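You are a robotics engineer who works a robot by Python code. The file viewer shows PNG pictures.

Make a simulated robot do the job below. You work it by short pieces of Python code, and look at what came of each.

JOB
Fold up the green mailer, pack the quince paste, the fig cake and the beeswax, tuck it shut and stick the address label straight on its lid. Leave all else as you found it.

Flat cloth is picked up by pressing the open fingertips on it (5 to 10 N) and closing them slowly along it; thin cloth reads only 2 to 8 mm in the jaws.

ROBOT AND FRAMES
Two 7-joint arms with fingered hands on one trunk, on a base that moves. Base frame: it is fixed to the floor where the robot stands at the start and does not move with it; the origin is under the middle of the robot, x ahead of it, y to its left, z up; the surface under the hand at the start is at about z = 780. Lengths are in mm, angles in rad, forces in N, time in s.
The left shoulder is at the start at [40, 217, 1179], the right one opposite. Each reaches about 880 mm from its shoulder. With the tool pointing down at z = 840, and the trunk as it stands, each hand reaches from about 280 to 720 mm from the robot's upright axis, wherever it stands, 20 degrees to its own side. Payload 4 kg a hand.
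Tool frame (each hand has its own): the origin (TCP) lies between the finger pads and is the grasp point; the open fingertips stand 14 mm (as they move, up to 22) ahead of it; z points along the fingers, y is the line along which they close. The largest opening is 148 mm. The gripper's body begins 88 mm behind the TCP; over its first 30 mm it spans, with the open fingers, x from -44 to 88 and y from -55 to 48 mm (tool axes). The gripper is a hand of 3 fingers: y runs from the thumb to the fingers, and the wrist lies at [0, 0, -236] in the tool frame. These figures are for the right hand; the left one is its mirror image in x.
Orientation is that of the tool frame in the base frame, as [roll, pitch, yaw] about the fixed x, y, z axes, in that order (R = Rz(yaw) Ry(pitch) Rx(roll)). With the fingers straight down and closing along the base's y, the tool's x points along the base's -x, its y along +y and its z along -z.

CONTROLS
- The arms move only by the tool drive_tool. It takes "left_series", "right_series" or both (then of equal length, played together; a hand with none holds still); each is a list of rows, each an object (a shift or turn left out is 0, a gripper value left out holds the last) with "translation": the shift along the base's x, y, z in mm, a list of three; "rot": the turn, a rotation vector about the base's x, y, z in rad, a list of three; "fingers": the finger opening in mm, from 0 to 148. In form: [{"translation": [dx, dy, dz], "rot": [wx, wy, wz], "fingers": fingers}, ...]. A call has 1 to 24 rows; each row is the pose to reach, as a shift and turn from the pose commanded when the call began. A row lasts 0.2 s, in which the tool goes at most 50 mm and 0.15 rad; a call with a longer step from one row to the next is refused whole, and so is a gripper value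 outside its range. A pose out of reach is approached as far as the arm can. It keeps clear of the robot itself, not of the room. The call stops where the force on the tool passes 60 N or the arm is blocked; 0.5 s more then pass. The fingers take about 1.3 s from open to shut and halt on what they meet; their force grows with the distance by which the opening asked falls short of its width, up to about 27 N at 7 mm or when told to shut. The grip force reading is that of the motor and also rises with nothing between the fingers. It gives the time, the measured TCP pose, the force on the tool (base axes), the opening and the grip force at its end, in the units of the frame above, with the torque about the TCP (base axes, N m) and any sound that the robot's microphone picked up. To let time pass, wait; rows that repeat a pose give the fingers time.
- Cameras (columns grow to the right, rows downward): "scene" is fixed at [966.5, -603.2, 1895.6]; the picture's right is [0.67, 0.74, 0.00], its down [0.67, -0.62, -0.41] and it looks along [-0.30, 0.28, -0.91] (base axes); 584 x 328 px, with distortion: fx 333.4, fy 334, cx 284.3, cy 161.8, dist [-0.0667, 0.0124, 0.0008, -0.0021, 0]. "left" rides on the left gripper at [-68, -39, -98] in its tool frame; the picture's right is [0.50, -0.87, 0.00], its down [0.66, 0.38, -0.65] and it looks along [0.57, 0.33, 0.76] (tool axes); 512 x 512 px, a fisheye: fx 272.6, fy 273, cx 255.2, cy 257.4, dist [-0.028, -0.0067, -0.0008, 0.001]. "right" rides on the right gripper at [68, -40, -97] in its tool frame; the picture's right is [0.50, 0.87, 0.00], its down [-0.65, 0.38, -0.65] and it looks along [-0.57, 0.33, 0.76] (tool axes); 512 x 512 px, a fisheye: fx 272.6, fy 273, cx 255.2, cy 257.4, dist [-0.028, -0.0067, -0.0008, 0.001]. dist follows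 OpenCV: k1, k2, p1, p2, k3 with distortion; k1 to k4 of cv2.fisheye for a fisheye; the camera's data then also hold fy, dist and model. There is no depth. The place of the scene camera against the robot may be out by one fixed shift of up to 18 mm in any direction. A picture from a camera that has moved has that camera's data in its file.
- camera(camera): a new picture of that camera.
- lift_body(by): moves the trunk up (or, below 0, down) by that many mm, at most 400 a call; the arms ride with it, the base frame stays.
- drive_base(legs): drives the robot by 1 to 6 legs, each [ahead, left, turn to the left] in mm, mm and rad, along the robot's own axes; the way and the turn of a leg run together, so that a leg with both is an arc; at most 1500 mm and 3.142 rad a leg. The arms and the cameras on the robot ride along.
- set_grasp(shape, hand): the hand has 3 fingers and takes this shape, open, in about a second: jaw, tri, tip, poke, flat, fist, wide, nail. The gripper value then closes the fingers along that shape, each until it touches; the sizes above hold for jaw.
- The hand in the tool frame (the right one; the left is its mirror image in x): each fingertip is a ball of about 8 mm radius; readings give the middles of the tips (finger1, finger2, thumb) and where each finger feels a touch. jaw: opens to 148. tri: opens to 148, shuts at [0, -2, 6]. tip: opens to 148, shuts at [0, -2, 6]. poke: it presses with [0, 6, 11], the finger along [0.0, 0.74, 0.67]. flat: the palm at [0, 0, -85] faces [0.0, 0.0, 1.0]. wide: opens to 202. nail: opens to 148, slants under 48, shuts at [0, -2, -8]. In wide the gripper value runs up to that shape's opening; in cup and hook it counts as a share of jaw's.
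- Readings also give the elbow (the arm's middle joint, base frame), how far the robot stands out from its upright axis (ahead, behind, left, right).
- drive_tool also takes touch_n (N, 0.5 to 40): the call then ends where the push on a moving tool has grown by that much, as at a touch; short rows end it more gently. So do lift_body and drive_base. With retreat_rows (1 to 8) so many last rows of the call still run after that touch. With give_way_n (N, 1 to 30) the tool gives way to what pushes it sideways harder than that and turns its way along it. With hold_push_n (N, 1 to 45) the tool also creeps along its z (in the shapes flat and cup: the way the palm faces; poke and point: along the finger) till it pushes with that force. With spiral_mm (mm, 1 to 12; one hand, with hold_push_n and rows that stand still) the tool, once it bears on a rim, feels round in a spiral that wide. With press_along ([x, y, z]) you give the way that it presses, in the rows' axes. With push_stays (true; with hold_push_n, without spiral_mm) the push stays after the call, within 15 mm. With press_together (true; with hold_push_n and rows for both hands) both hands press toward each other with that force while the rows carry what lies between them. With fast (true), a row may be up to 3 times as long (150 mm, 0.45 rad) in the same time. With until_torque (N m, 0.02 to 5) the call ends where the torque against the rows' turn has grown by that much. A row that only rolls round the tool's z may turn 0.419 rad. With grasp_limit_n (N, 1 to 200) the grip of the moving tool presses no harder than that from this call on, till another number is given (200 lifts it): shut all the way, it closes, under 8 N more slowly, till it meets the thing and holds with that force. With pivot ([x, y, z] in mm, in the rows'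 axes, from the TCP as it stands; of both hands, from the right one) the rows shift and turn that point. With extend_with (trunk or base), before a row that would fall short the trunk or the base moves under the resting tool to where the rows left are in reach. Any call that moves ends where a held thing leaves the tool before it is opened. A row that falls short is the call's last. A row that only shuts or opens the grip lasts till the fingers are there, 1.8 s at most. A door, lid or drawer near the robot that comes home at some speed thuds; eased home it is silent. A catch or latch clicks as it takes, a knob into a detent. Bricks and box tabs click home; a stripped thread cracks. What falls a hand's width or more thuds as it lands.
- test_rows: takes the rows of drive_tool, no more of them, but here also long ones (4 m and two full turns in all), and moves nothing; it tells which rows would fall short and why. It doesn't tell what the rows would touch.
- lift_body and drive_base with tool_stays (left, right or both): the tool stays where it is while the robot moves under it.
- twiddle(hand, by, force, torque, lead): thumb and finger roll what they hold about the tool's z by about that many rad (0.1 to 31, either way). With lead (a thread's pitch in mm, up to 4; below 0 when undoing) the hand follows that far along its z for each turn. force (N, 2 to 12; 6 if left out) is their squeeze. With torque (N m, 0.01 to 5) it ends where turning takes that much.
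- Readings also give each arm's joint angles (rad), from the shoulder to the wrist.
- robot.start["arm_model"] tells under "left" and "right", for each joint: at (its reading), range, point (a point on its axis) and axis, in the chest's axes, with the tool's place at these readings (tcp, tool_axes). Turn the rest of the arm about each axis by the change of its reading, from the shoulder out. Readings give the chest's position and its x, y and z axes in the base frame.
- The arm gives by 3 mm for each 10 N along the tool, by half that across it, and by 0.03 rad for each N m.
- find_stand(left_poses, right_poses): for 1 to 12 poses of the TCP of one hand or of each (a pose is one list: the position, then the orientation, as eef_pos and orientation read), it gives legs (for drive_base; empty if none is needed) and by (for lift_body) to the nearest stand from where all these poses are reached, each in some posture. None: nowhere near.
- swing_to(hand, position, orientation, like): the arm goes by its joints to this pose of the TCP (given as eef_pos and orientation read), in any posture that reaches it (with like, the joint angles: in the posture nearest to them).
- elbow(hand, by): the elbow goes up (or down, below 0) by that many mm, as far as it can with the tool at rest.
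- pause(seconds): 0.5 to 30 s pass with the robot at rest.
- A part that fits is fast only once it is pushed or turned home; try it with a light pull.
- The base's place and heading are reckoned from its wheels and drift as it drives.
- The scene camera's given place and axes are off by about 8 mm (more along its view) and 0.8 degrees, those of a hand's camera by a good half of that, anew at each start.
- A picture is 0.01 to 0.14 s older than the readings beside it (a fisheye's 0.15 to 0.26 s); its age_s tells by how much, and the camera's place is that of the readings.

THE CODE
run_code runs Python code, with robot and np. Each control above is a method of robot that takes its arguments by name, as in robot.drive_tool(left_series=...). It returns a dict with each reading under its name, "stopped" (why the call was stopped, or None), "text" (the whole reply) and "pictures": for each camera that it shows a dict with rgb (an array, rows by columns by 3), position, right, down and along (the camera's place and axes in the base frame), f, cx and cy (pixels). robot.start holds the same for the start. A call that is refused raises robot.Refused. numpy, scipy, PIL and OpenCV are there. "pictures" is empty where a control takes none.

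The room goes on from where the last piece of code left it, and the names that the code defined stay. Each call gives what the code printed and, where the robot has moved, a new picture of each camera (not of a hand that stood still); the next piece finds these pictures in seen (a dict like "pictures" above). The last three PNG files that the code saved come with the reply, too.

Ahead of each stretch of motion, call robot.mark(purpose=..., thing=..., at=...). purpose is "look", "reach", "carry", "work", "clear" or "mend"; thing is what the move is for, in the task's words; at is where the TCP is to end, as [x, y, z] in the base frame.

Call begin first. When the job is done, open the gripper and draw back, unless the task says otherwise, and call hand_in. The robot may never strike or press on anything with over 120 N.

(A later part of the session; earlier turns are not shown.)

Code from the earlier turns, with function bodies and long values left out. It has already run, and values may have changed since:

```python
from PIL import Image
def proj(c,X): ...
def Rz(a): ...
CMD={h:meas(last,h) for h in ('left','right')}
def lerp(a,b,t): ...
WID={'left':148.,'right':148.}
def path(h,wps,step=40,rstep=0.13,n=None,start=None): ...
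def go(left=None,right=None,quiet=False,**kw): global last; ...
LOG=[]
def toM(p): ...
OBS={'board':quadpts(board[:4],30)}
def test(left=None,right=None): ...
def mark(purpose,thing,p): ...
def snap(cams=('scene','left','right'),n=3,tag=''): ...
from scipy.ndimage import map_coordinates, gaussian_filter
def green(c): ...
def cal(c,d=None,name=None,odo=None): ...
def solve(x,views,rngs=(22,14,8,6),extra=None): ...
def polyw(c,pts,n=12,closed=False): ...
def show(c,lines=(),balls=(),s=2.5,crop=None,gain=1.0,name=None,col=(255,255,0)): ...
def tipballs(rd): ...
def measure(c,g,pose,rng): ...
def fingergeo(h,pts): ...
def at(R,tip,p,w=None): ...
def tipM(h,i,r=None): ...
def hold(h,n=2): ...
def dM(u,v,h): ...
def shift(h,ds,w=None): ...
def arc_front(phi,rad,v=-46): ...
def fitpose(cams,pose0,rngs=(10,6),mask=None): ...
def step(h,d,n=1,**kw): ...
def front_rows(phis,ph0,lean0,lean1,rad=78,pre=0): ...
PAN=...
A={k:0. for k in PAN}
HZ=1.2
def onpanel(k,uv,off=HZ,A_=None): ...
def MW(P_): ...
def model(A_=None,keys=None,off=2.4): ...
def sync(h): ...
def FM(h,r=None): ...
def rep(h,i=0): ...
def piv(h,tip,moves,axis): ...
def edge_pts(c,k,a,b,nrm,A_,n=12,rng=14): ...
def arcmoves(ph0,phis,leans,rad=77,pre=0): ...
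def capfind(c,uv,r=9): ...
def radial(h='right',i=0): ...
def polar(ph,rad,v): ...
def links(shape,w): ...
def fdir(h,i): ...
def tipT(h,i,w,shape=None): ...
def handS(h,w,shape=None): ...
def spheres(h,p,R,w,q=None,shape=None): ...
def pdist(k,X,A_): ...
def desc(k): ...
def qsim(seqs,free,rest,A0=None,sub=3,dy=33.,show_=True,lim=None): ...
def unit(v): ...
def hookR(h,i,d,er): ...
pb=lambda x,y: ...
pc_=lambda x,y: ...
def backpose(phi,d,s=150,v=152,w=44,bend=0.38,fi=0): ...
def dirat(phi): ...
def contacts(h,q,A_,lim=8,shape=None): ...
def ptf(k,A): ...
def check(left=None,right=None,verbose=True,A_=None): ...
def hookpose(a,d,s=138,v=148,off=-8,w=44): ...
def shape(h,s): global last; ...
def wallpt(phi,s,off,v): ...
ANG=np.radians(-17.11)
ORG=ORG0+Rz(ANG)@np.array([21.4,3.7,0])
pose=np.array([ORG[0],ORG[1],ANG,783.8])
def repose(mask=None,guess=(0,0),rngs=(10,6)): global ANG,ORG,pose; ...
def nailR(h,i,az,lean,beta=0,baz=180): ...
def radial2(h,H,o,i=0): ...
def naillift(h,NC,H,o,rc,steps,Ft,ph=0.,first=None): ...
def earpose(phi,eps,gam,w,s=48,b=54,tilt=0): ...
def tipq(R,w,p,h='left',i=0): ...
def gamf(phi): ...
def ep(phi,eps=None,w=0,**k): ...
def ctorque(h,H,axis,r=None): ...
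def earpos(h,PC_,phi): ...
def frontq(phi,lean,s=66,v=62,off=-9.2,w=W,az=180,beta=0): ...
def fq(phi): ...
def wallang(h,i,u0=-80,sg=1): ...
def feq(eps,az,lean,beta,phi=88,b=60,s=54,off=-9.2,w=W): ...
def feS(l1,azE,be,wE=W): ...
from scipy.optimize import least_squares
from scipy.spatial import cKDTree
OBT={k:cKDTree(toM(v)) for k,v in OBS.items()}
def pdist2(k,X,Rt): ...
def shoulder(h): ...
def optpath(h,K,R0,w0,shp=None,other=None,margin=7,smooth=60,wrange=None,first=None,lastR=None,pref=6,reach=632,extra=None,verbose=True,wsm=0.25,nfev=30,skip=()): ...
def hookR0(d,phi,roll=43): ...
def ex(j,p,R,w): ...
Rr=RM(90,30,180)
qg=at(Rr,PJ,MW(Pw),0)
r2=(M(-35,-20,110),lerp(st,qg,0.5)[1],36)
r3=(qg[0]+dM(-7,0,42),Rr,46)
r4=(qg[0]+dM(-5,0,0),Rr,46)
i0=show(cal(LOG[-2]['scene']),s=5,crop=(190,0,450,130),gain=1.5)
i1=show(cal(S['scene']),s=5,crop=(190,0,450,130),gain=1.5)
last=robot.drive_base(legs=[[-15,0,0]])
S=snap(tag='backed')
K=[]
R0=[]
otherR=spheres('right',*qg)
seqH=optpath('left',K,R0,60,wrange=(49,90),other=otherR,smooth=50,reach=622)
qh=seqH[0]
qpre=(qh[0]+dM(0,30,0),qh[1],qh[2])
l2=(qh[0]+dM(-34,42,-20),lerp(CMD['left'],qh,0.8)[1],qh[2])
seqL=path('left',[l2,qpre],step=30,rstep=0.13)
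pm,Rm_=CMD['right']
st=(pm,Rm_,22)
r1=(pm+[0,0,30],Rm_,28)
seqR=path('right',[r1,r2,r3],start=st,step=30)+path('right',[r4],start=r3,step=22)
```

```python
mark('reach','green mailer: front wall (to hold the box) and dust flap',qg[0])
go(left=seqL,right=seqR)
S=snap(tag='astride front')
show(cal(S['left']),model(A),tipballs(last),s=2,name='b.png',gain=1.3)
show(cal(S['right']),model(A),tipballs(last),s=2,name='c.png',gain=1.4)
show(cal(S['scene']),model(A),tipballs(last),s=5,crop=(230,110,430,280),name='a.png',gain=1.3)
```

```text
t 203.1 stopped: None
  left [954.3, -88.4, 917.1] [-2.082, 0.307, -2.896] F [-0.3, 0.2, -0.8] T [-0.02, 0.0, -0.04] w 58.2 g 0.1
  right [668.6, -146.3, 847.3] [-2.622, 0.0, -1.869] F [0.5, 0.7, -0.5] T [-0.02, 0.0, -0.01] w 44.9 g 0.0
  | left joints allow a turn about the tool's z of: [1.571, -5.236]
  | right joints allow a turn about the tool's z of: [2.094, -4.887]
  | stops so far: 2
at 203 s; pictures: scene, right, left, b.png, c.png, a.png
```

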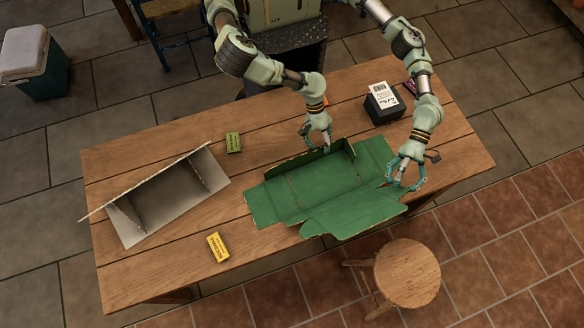

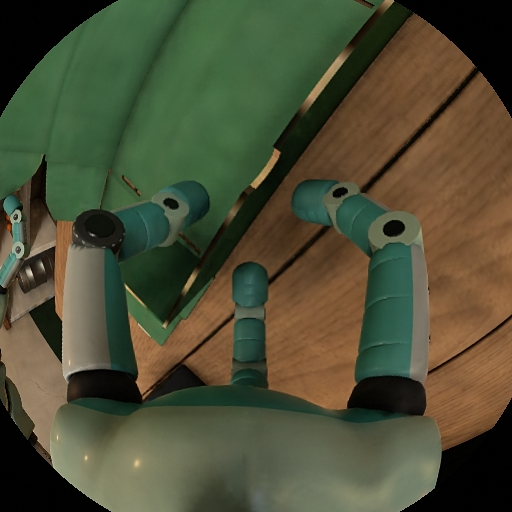

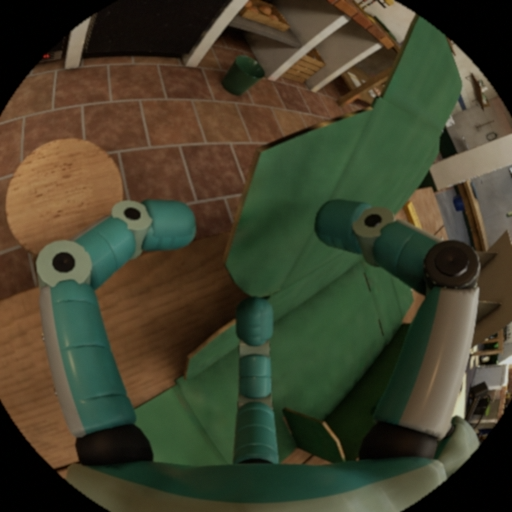

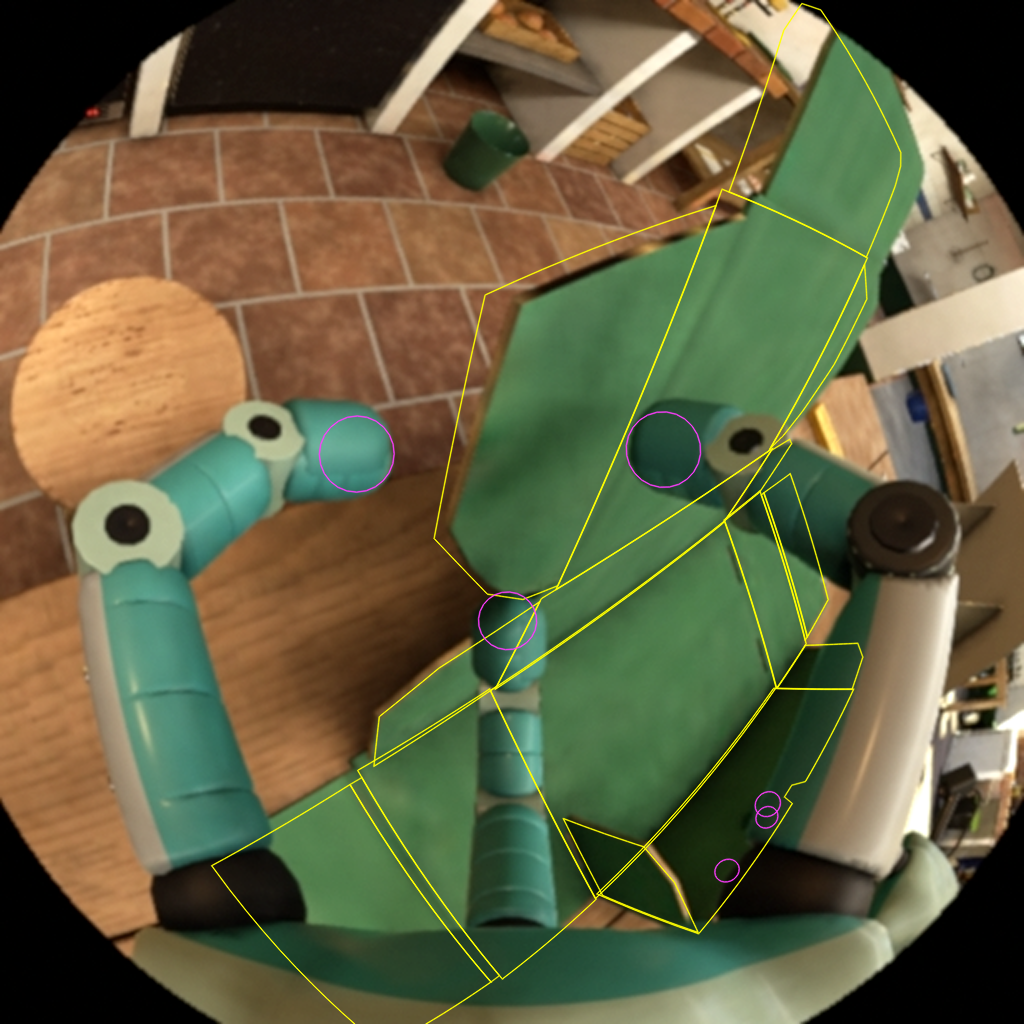

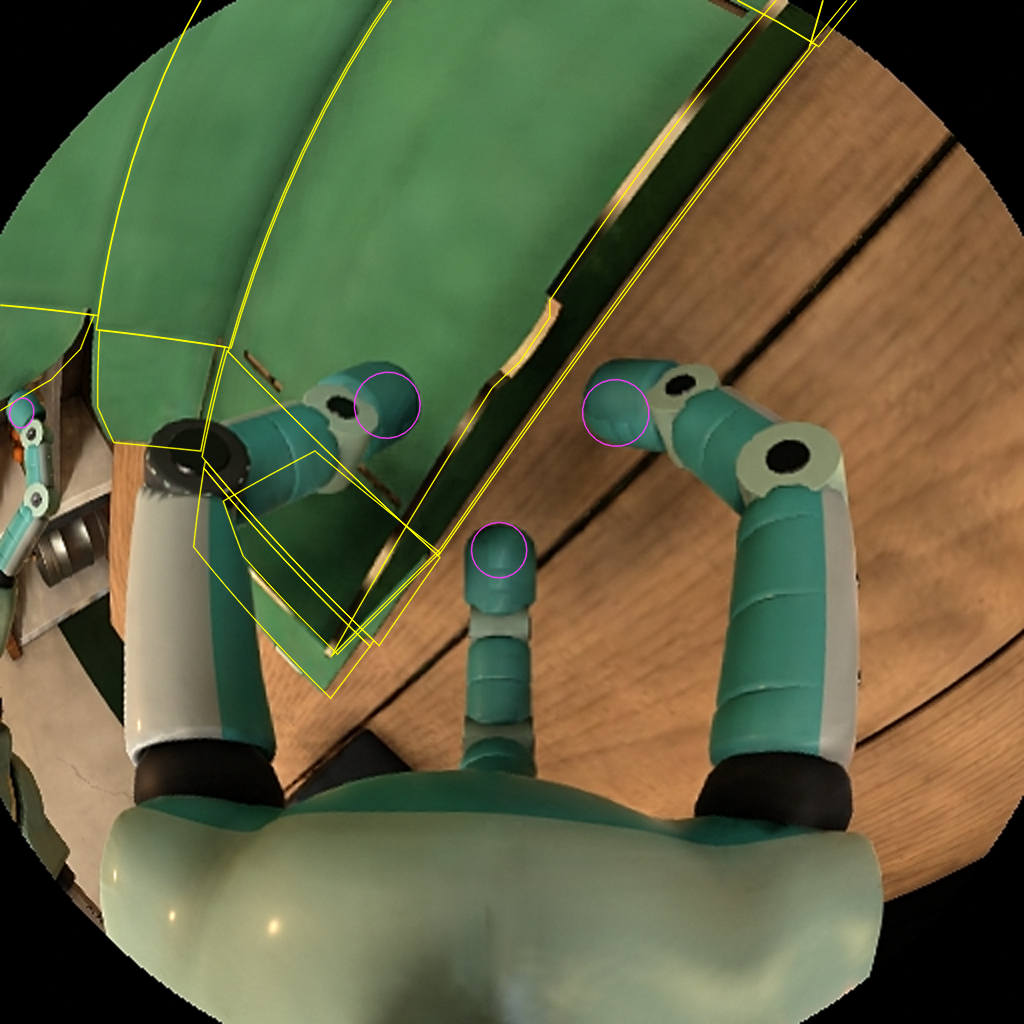

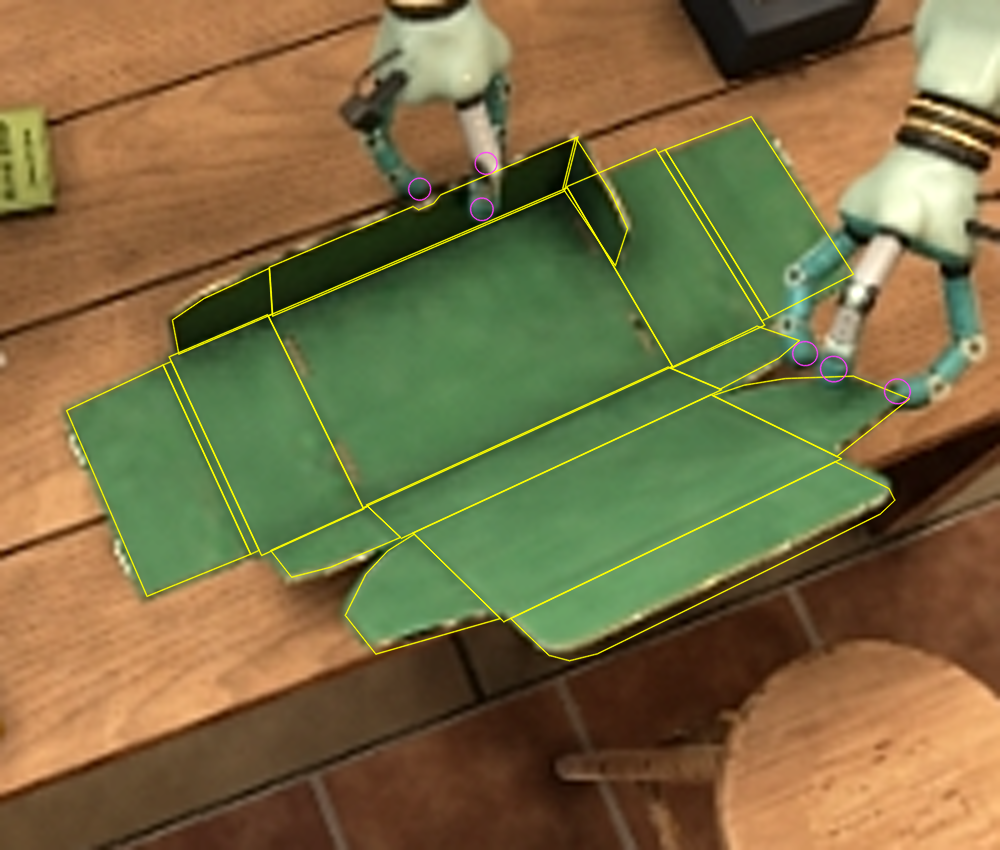

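```python
A.update(lid=0.,front=85.)
qg2=(qg[0]+dM(-1,0,0),Rr,0); qh2=(qh[0]+dM(-3,0,3),qh[1],qh[2])
go(left=path('left',[qh2],n=4),right=[(r4[0]+(qg2[0]-r4[0])*t,Rr,46*(1-t)) for t in(0.25,0.5,0.75,1)]+[qg2]*3,quiet=True); rep('right',2); rep('left',0); print(last['right_fingertips'],last['right_grip_force'])
mark('work','green mailer: hold it down by the front wall',qg2[0])
go(right=hold('right',5),hold_push_n=9,push_stays=True,press_along=[0,0,-1],quiet=True); rep('right',2)
S=snap(tag='hold front')
show(cal(S['left']),model(A),tipballs(last),s=2,name='b.png',gain=1.3)
show(cal(S['right']),model(A),tipballs(last),s=2,name='c.png',gain=1.4)
show(cal(S['scene']),model(A),tipballs(last),s=5,crop=(230,110,430,280),name='a.png',gain=1.3)
```

```text
None tip [-75.91  33.15  65.94] [0.2, -11.5, 5.4] F [-0.13  0.14  0.23] touch [None, None, [-0.4, -6.5, 4.7]] [array([-80.6 ,  33.75,  64.06])] []
None tip [184.85 169.24 133.7 ] [-32.0, 18.1, -1.9] F [ 0.13 -0.23 -0.07] touch None [] []
[[5.0, 4.5, 4.3], [-6.4, 3.9, 4.9], [0.2, -11.5, 5.4]] 26.8
None tip [-78.96  34.11  57.24] [0.8, -8.9, 5.2] F [-1.97 -0.34  4.27] touch [None, None, [-0.8, -4.9, 4.3]] [array([-82.87,  35.71,  56.02])] []
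at 206 s; pictures: scene, right, left, b.png, c.png, a.png
```

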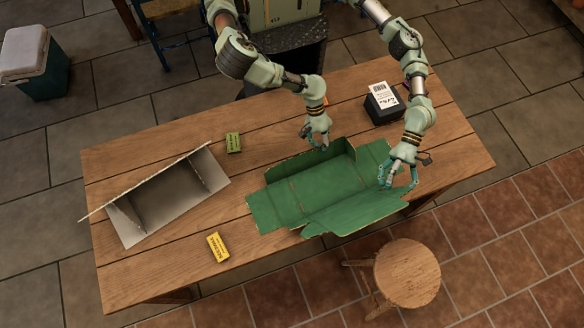

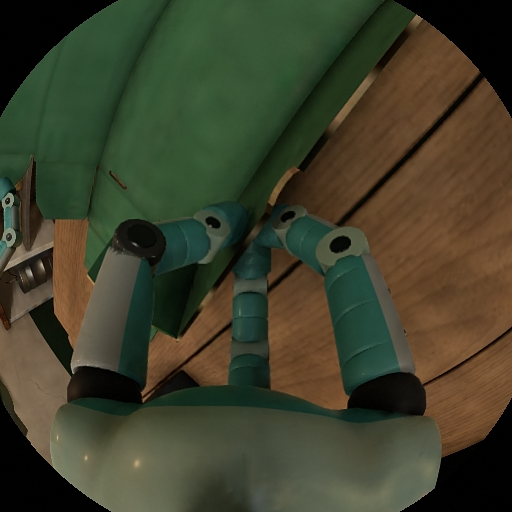

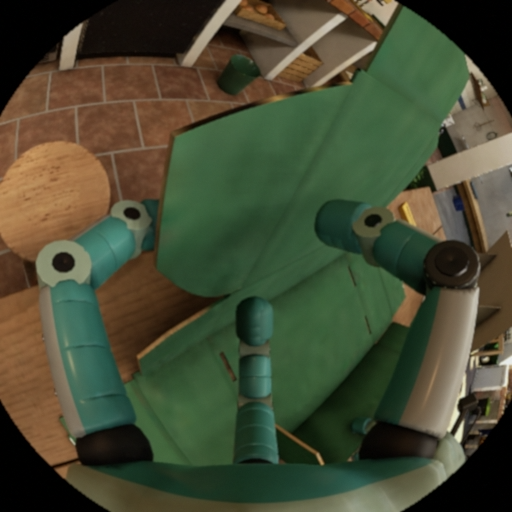

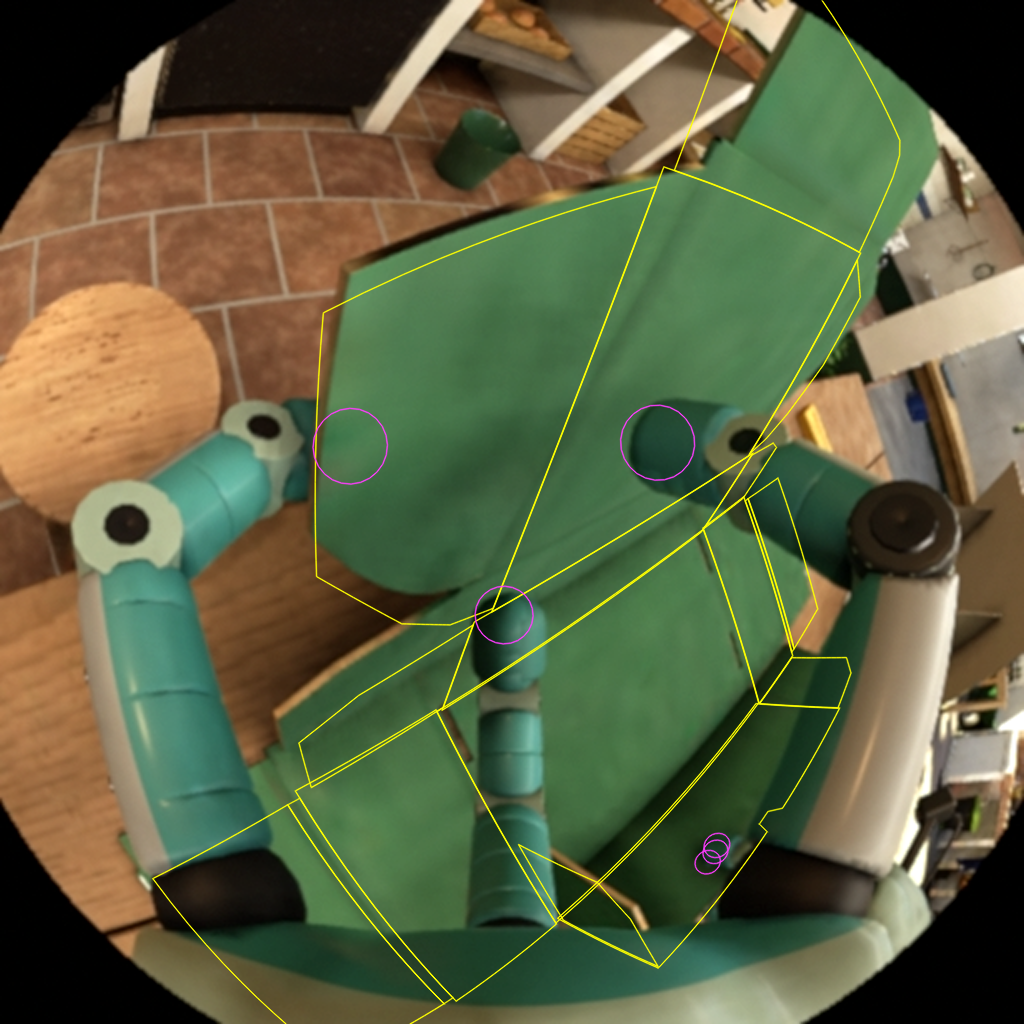

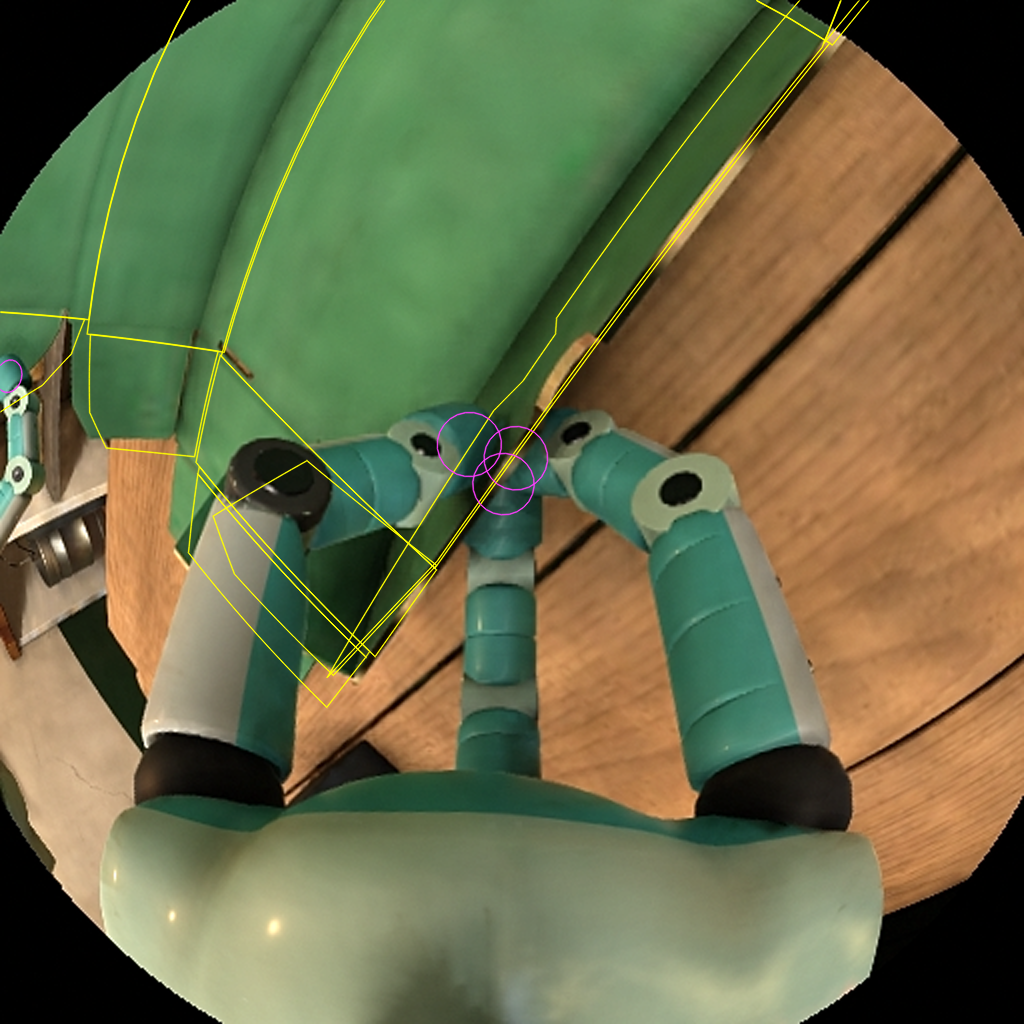

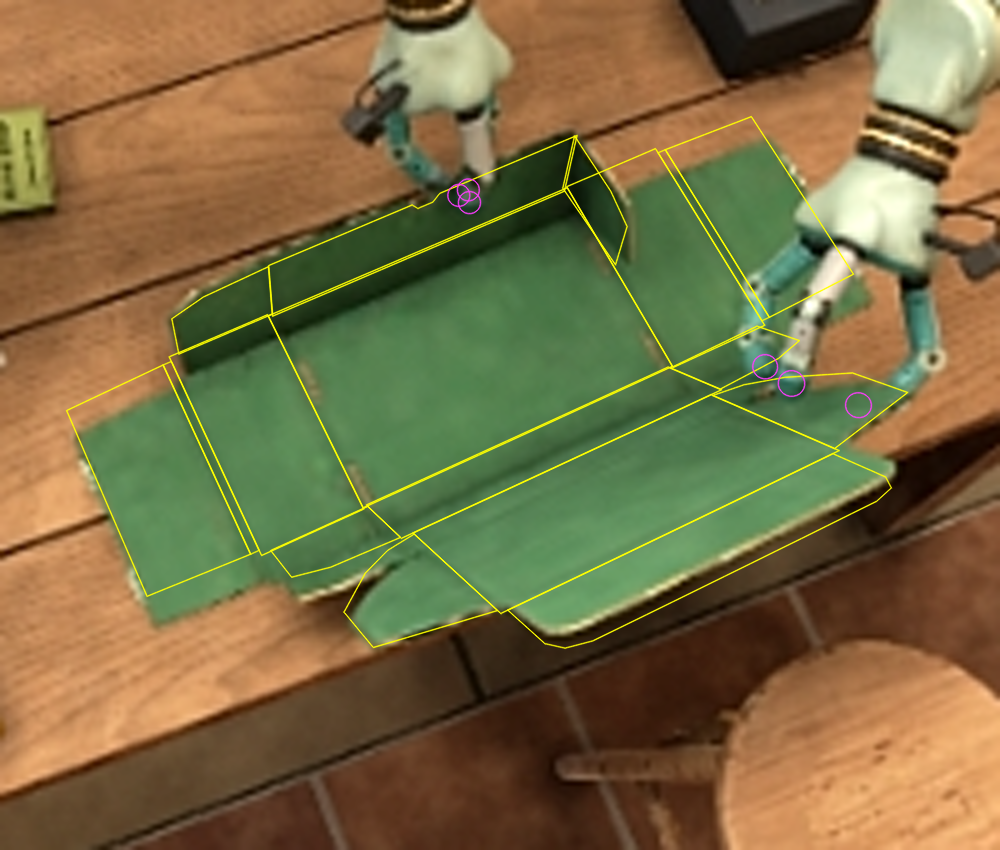

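```python
sync('right'); WID['right']=0.
mark('mend','green mailer: front wall (stop it sliding)',CMD['right'][0])
go(right=shift('right',[(-1,0,0.3)]*2)); rep('right',2); rep('left',0)
```

```text
t 206.8 stopped: None
  right [671.6, -147.3, 837.4] [-2.619, 0.0, -1.868] F [-2.0, 1.6, 5.9] T [-0.02, 0.01, -0.03] w 3.6 g 26.7
  | right_touch: [-, -, [0.5, -4.6, 3.4]]
  | right joints allow a turn about the tool's z of: [2.094, -4.887]
  | stops so far: 2
None tip [-80.27  33.31  56.34] [0.8, -8.9, 5.2] F [-2.38  0.94  5.9 ] touch [None, None, [0.5, -4.6, 3.4]] [array([-84.9 ,  33.6 ,  55.75])] []
None tip [184.31 171.47 133.6 ] [-32.8, 18.2, -2.2] F [ 0.46  0.56 -0.7 ] touch None [] []
at 207 s; pictures: scene
```

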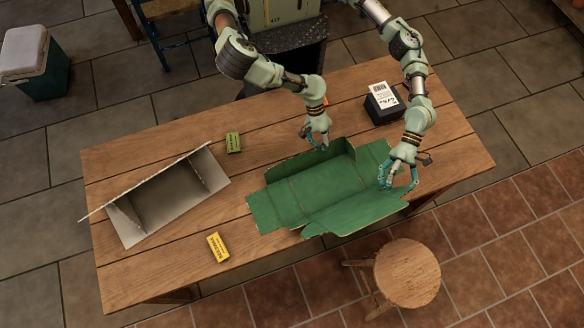

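```python
def setpose(du,dv,da):
    global ORG,ANG,pose,OBT
    ORG=ORG+dM(du,dv,0); ANG=ANG+np.radians(da); pose[:2]=ORG[:2]; pose[2]=ANG; OBT={k:cKDTree(toM(v)) for k,v in OBS.items()}
def fitall(cams,A0,free=(),guess=(0,0,0),rngs=(14,7,4),keys=None,fixpose=False,prior=0.15,wts=None):
    """cams: calibrated pictures; fits shift (mailer axes), turn (deg) and the free angles to the green outlines"""
    keys=keys or list(PAN); SM={}
    for k in keys:
        Pn=np.array(PAN[k][3],float); cen=Pn.mean(0); o=[]
        for a,b in zip(Pn,np.roll(Pn,-1,0)):
            L=np.linalg.norm(b-a)
            if L<12: continue
            T=(b-a)/L; N=np.array([-T[1],T[0]]); N*=np.sign(N@(cen-a))
            for t in (np.arange(int(L/7))+0.5)/int(L/7): o.append(np.r_[a+(b-a)*t,T,N])
        if o: SM[k]=np.array(o)
    Gs=[green(c) for c in cams]; x=np.r_[guess,[A0[k] for k in free]].astype(float); x0=x.copy(); wts=wts or [1]*len(cams)
    def P3(x,k,uv,off):
        a=dict(A0); a.update(zip(free,x[3:])); return MW(onpanel(k,uv,off,a)@Rz(np.radians(x[2])).T+[x[0],x[1],0])
    for rng in rngs:
        ms=[]
        for c,G,wt in zip(cams,Gs,wts):
            H_,W_=G.shape
            for k,s in SM.items():
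                p0=P3(x,k,s[:,:2],HZ); nn=P3(x,k,s[:1,:2],HZ+1)[0]-p0[0]; off=2.4 if nn@(c['position']-p0.mean(0))>0 else 0.
                p0=P3(x,k,s[:,:2],off); u0=proj(c,p0); ut=proj(c,P3(x,k,s[:,:2]+s[:,2:4],off))-u0; un=proj(c,P3(x,k,s[:,:2]+s[:,4:],off))-u0
                n2=np.c_[-ut[:,1],ut[:,0]]; n2/=np.linalg.norm(n2,axis=1,keepdims=True)+1e-9; sg=(n2*un).sum(1); n2*=np.sign(sg)[:,None]
                sc=c['f']/np.linalg.norm(p0-c['position'],axis=1); keep=[]; tg=[]
                for j in range(len(s)):
                    if abs(sg[j])<0.2*sc[j]: continue
                    r=max(rng*sc[j],2.5); ts=np.linspace(r,-r,41); uv=u0[j]+ts[:,None]*n2[j]
                    if uv.min()<1 or uv[:,0].max()>W_-2 or uv[:,1].max()>H_-2: continue
                    v=map_coordinates(G,[uv[:,1],uv[:,0]],order=1)
                    if v[:4].min()<0.12 or v[-4:].max()>-0.08: continue
                    lev=(v[:4].mean()+v[-4:].mean())/2; i=np.where(v<lev)[0][0]
                    if (v[i:]>lev).any(): continue
                    f=(v[i-1]-lev)/(v[i-1]-v[i]); keep.append(j); tg.append(uv[i-1]*(1-f)+uv[i]*f)
                if keep: ms.append((c,k,s[keep,:2],off,np.array(tg),n2[keep],sc[keep]/wt))
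        def res(y): return np.concatenate([((proj(c,P3(y,k,uv,off))-tg)*n2).sum(1)/sc for c,k,uv,off,tg,n2,sc in ms]+[(y-x0)*np.r_[[100 if fixpose else prior]*3,[prior]*len(free)]])
        x=least_squares(res,x,loss='soft_l1',f_scale=1.0).x
    r=res(x); cnt={}
    for m in ms: cnt[m[0]['name'][0]+':'+m[1]]=len(m[2])
    print('shift',x[:3].round(2),dict(zip(free,x[3:].round(1).tolist())),'med %.2f'%np.median(np.abs(r)),cnt)
    return x
S=snap(tag='slid')
A1=dict(A,front=65.,back=60.,lid=2.,duL=2.)
x=fitall([cal(S[k]) for k in('scene','left','right')],A1,('front','back','lid','duL','feL'),guess=(19,0,0))
x=fitall([cal(S['scene'])],A1,('front','back','lid','duL'),guess=(19,0,0))
```

```text
shift [22.08 -1.28 -0.11] {'front': 61.9, 'back': 63.1, 'lid': -1.8, 'duL': -1.5, 'feL': 89.1} med 0.77 {'s:front': 28, 's:lid': 1, 's:tuck': 44, 's:feL': 9, 's:outL': 5, 's:inL': 23, 's:duL': 17, 's:feR': 18, 's:beR': 14, 's:outR': 2, 's:inR': 41, 's:duR': 23, 'l:lid': 2, 'l:tuck': 3, 'l:beL': 12, 'l:outL': 1, 'l:inL': 2, 'l:duL': 23, 'l:outR': 3, 'l:inR': 11, 'r:front': 23, 'r:feL': 3, 'r:beL': 4, 'r:outL': 4, 'r:inL': 5, 'r:duL': 5}
shift [21.96 -1.53 -0.19] {'front': 61.2, 'back': 61.7, 'lid': 0.2, 'duL': -0.7} med 0.57 {'s:front': 28, 's:lid': 3, 's:tuck': 45, 's:feL': 9, 's:outL': 5, 's:inL': 23, 's:duL': 17, 's:feR': 18, 's:beR': 13, 's:outR': 2, 's:inR': 41, 's:duR': 24}
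at 207 s; pictures: none, as the robot has not moved
```

```python
setpose(22.05,-1.35,-0.13); A.update(front=62.,back=62.5,lid=-1.,duL=-1.,feL=89.,beL=1.)
def hk(phi,lb,s,t):
    a=dict(A,back=phi,lid=lb,duL=max(lb,0)); j=np.clip(t*8,0,7.999); i=int(j); R=lerp(seqH[i],seqH[i+1],j-i)[1]; w=max(59,seqH[i][2]+(seqH[i+1][2]-seqH[i][2])*(j-i))
    return at(R,tipT('left',0,w),MW(onpanel('duL',(80+s,170),HZ-9.2,a)),w),a
L_=[hk(*k) for k in[(66,3,157,.1),(72,7,158,.22),(80,9,160,.35),(88,9,162,.48),(96,9,163,.6),(103,9,164,.72),(110,9,164,.84),(116,9,164,.94)]]
check(left=[q for q,a in L_],A_=[a for q,a in L_]); print(np.linalg.norm(L_[0][0][0]-CMD['left'][0]),contacts('right',(*CMD['right'],0),dict(A,back=122,lid=10),40))
mark('work','green mailer: back wall',L_[-1][0][0])
go(left=[q for q,a in L_],quiet=True); rep('left',0); rep('right',2)
S=snap(tag='back over'); C=[cal(S[k]) for k in('scene','left','right')]
x=fitall(C,L_[-1][1],('front','back','lid','duL','beL','beR'))
a=dict(L_[-1][1]); a.update(zip(('front','back','lid','duL','beL','beR'),x[3:]))
show(C[1],model(a),tipballs(last),s=2,name='b.png',gain=1.3); show(C[2],model(a),tipballs(last),s=2,name='c.png',gain=1.4)
show(C[0],model(a),tipballs(last),s=5,crop=(230,100,430,270),name='a.png',gain=1.3)
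```

```text
8 rows {'l -ik': (-0.2, 4), 'l table': (97, 7, 'f1.2'), 'l duL': (0, 0, 'f0.2'), 'hands': (87, 7, 'f2.2', 'f2.0'), 'l disp': (96, 7, 'palm'), 'l lid': (9, 7, 'f2.2')}
  left [ 1.5   0.79 -1.71  1.79 -2.11  0.45 -0.29] elbow [-319.  538.  311.]
21.864479979764308 ['front~f2.2 -5', 'tuck~cam 32']
None tip [ -3.82 173.04 145.14] [-41.5, 22.7, 5.6] F [1.06 0.64 1.2 ] touch [[-33.9, 23.7, 6.7], None, None] [array([ -9.43, 170.78, 140.31])] []
None tip [-103.68   34.53   56.6 ] [-0.3, -8.5, 4.2] F [-3.43 -0.75  6.  ] touch [None, None, [-0.3, -3.5, 3.7]] [array([-108.26,   34.52,   54.54])] []
shift [-2.11  1.31  0.27] {'front': 63.3, 'back': 107.6, 'lid': 20.3, 'duL': 8.1, 'beL': -0.8, 'beR': -0.9} med 0.75 {'s:floor': 36, 's:front': 6, 's:back': 37, 's:tuck': 8, 's:beL': 11, 's:outL': 11, 's:inL': 16, 's:duL': 2, 's:feR': 18, 's:beR': 10, 's:outR': 13, 's:inR': 40, 'l:floor': 2, 'l:front': 26, 'l:back': 6, 'l:tuck': 5, 'l:feL': 5, 'l:outL': 12, 'l:inL': 5, 'l:duL': 9, 'l:feR': 11, 'l:beR': 1, 'l:duR': 4, 'r:front': 22, 'r:feL': 3, 'r:beL': 3, 'r:duL': 4}
at 209 s; pictures: scene, left, b.png, c.png, a.png
```

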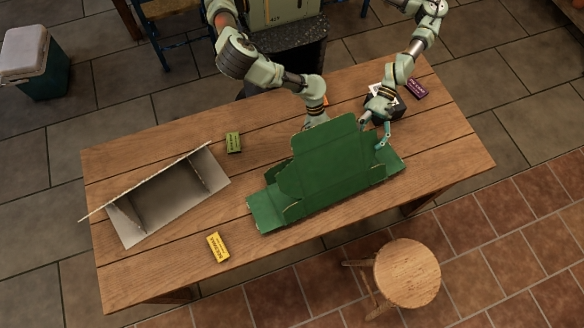

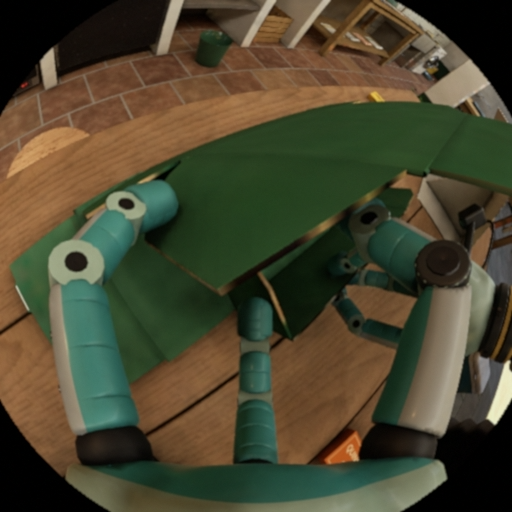

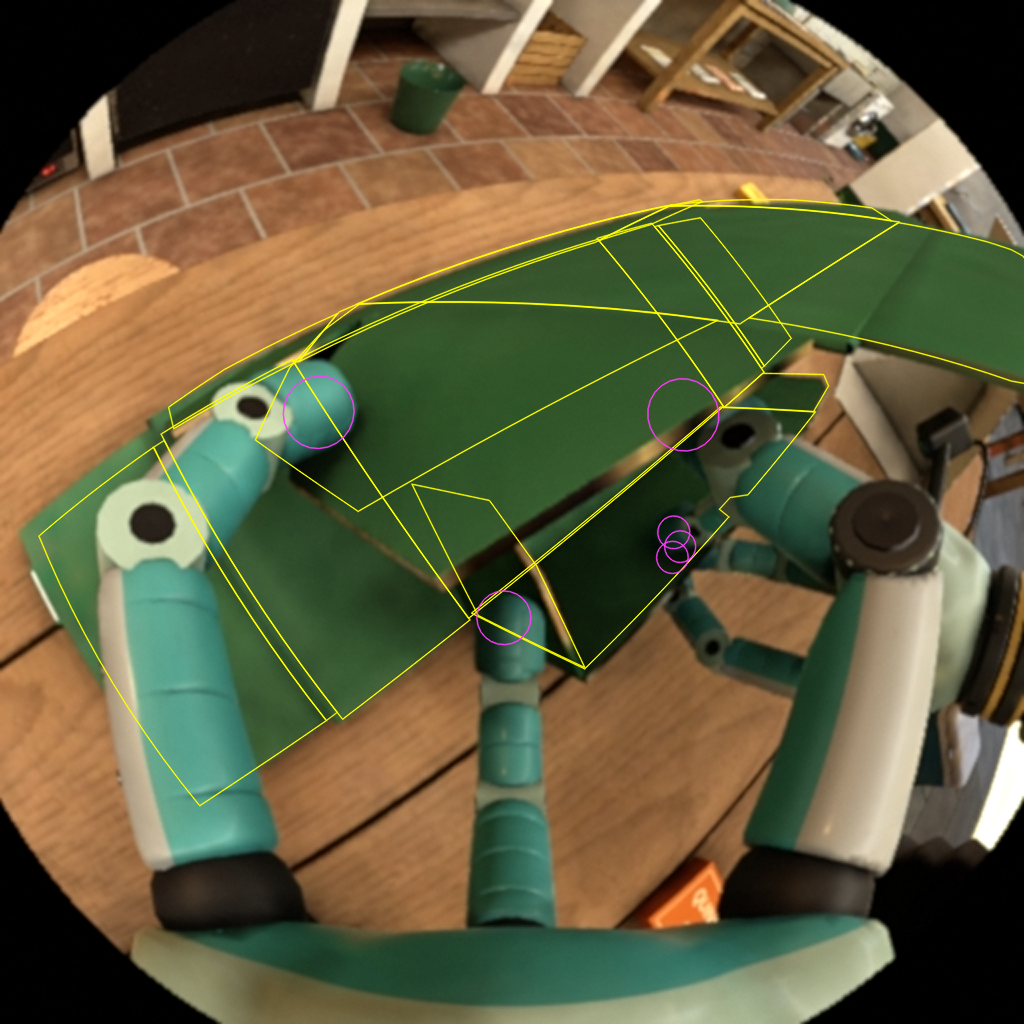

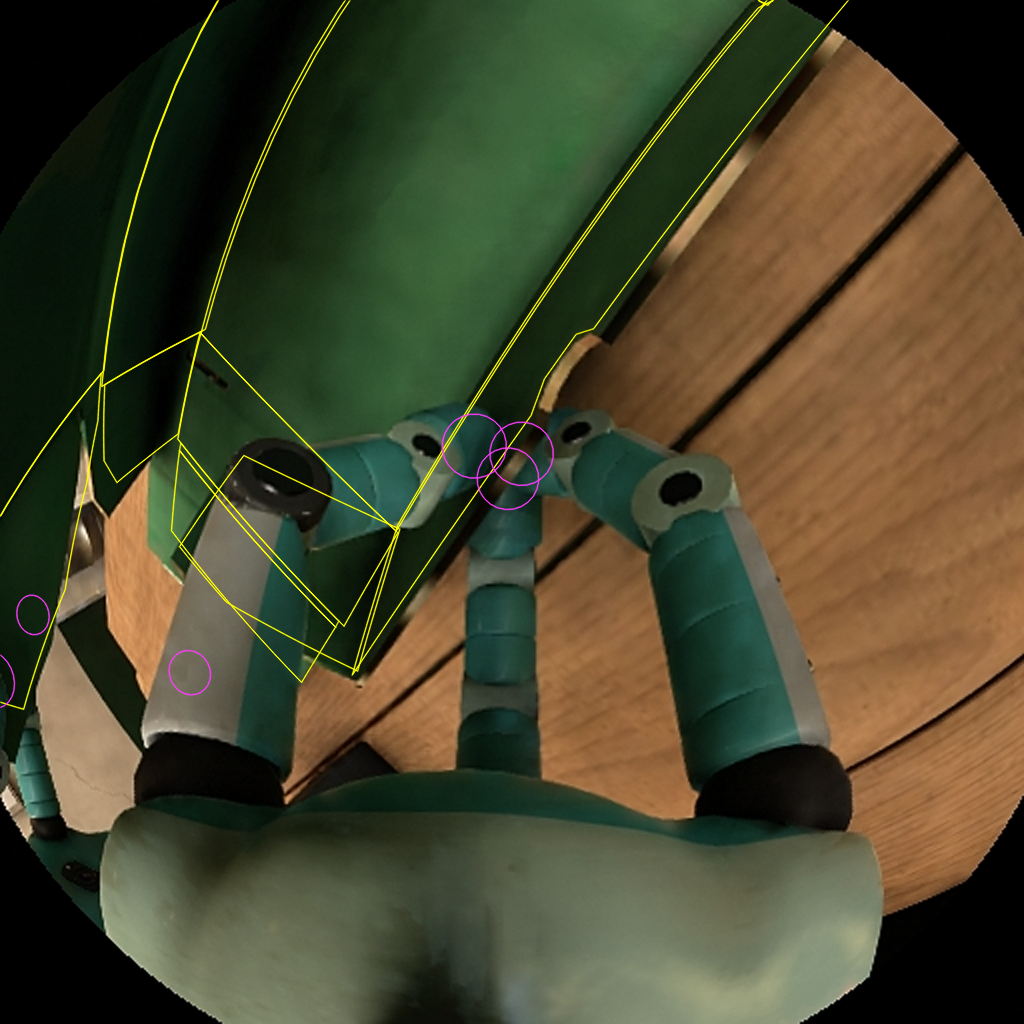

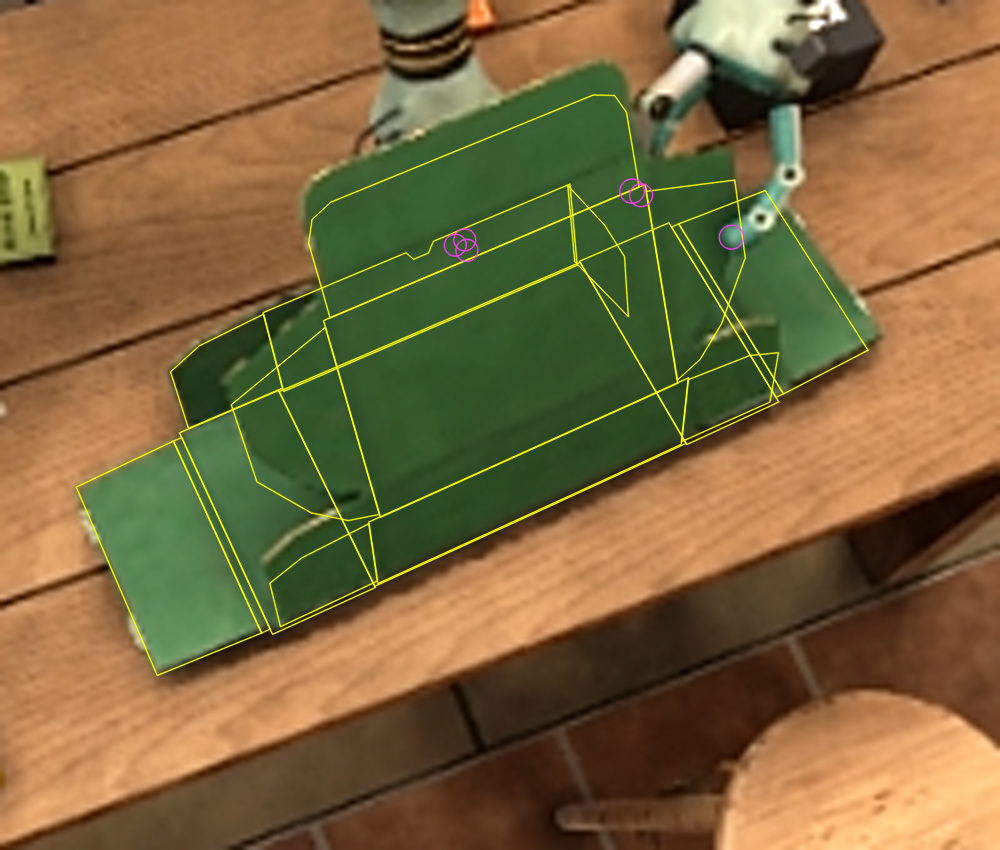

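```python
FR=('floor','front','back','lid','duL','tuck')
a0=dict(L_[-1][1],floor=7.,front=69.,back=114.,lid=10.,duL=8.)
x=fitall(C,a0,FR,rngs=(16,10,6,4))
a=dict(a0); a.update(zip(FR,x[3:]))
ORG0,ANG0=ORG.copy(),ANG; setpose(*x[:3])
show(C[1],model(a),tipballs(last),s=2,name='b.png',gain=1.3); show(C[2],model(a),tipballs(last),s=2,name='c.png',gain=1.4)
show(C[0],model(a),tipballs(last),s=5,crop=(230,100,430,270),name='a.png',gain=1.5)
```

```text
shift [2.39 3.01 0.3 ] {'floor': 7.1, 'front': 66.6, 'back': 111.5, 'lid': 12.2, 'duL': 4.1, 'tuck': -6.6} med 0.65 {'s:floor': 36, 's:front': 6, 's:back': 36, 's:lid': 1, 's:tuck': 31, 's:beL': 10, 's:outL': 11, 's:inL': 30, 's:duL': 11, 's:feR': 18, 's:beR': 10, 's:outR': 12, 's:inR': 41, 'l:floor': 37, 'l:front': 23, 'l:lid': 34, 'l:feL': 7, 'l:outL': 24, 'l:inL': 25, 'l:duL': 5, 'l:feR': 11, 'l:outR': 14, 'l:inR': 11, 'r:front': 22, 'r:feL': 4, 'r:beL': 13, 'r:inL': 10, 'r:duL': 12}
at 209 s; pictures: b.png, c.png, a.png
```

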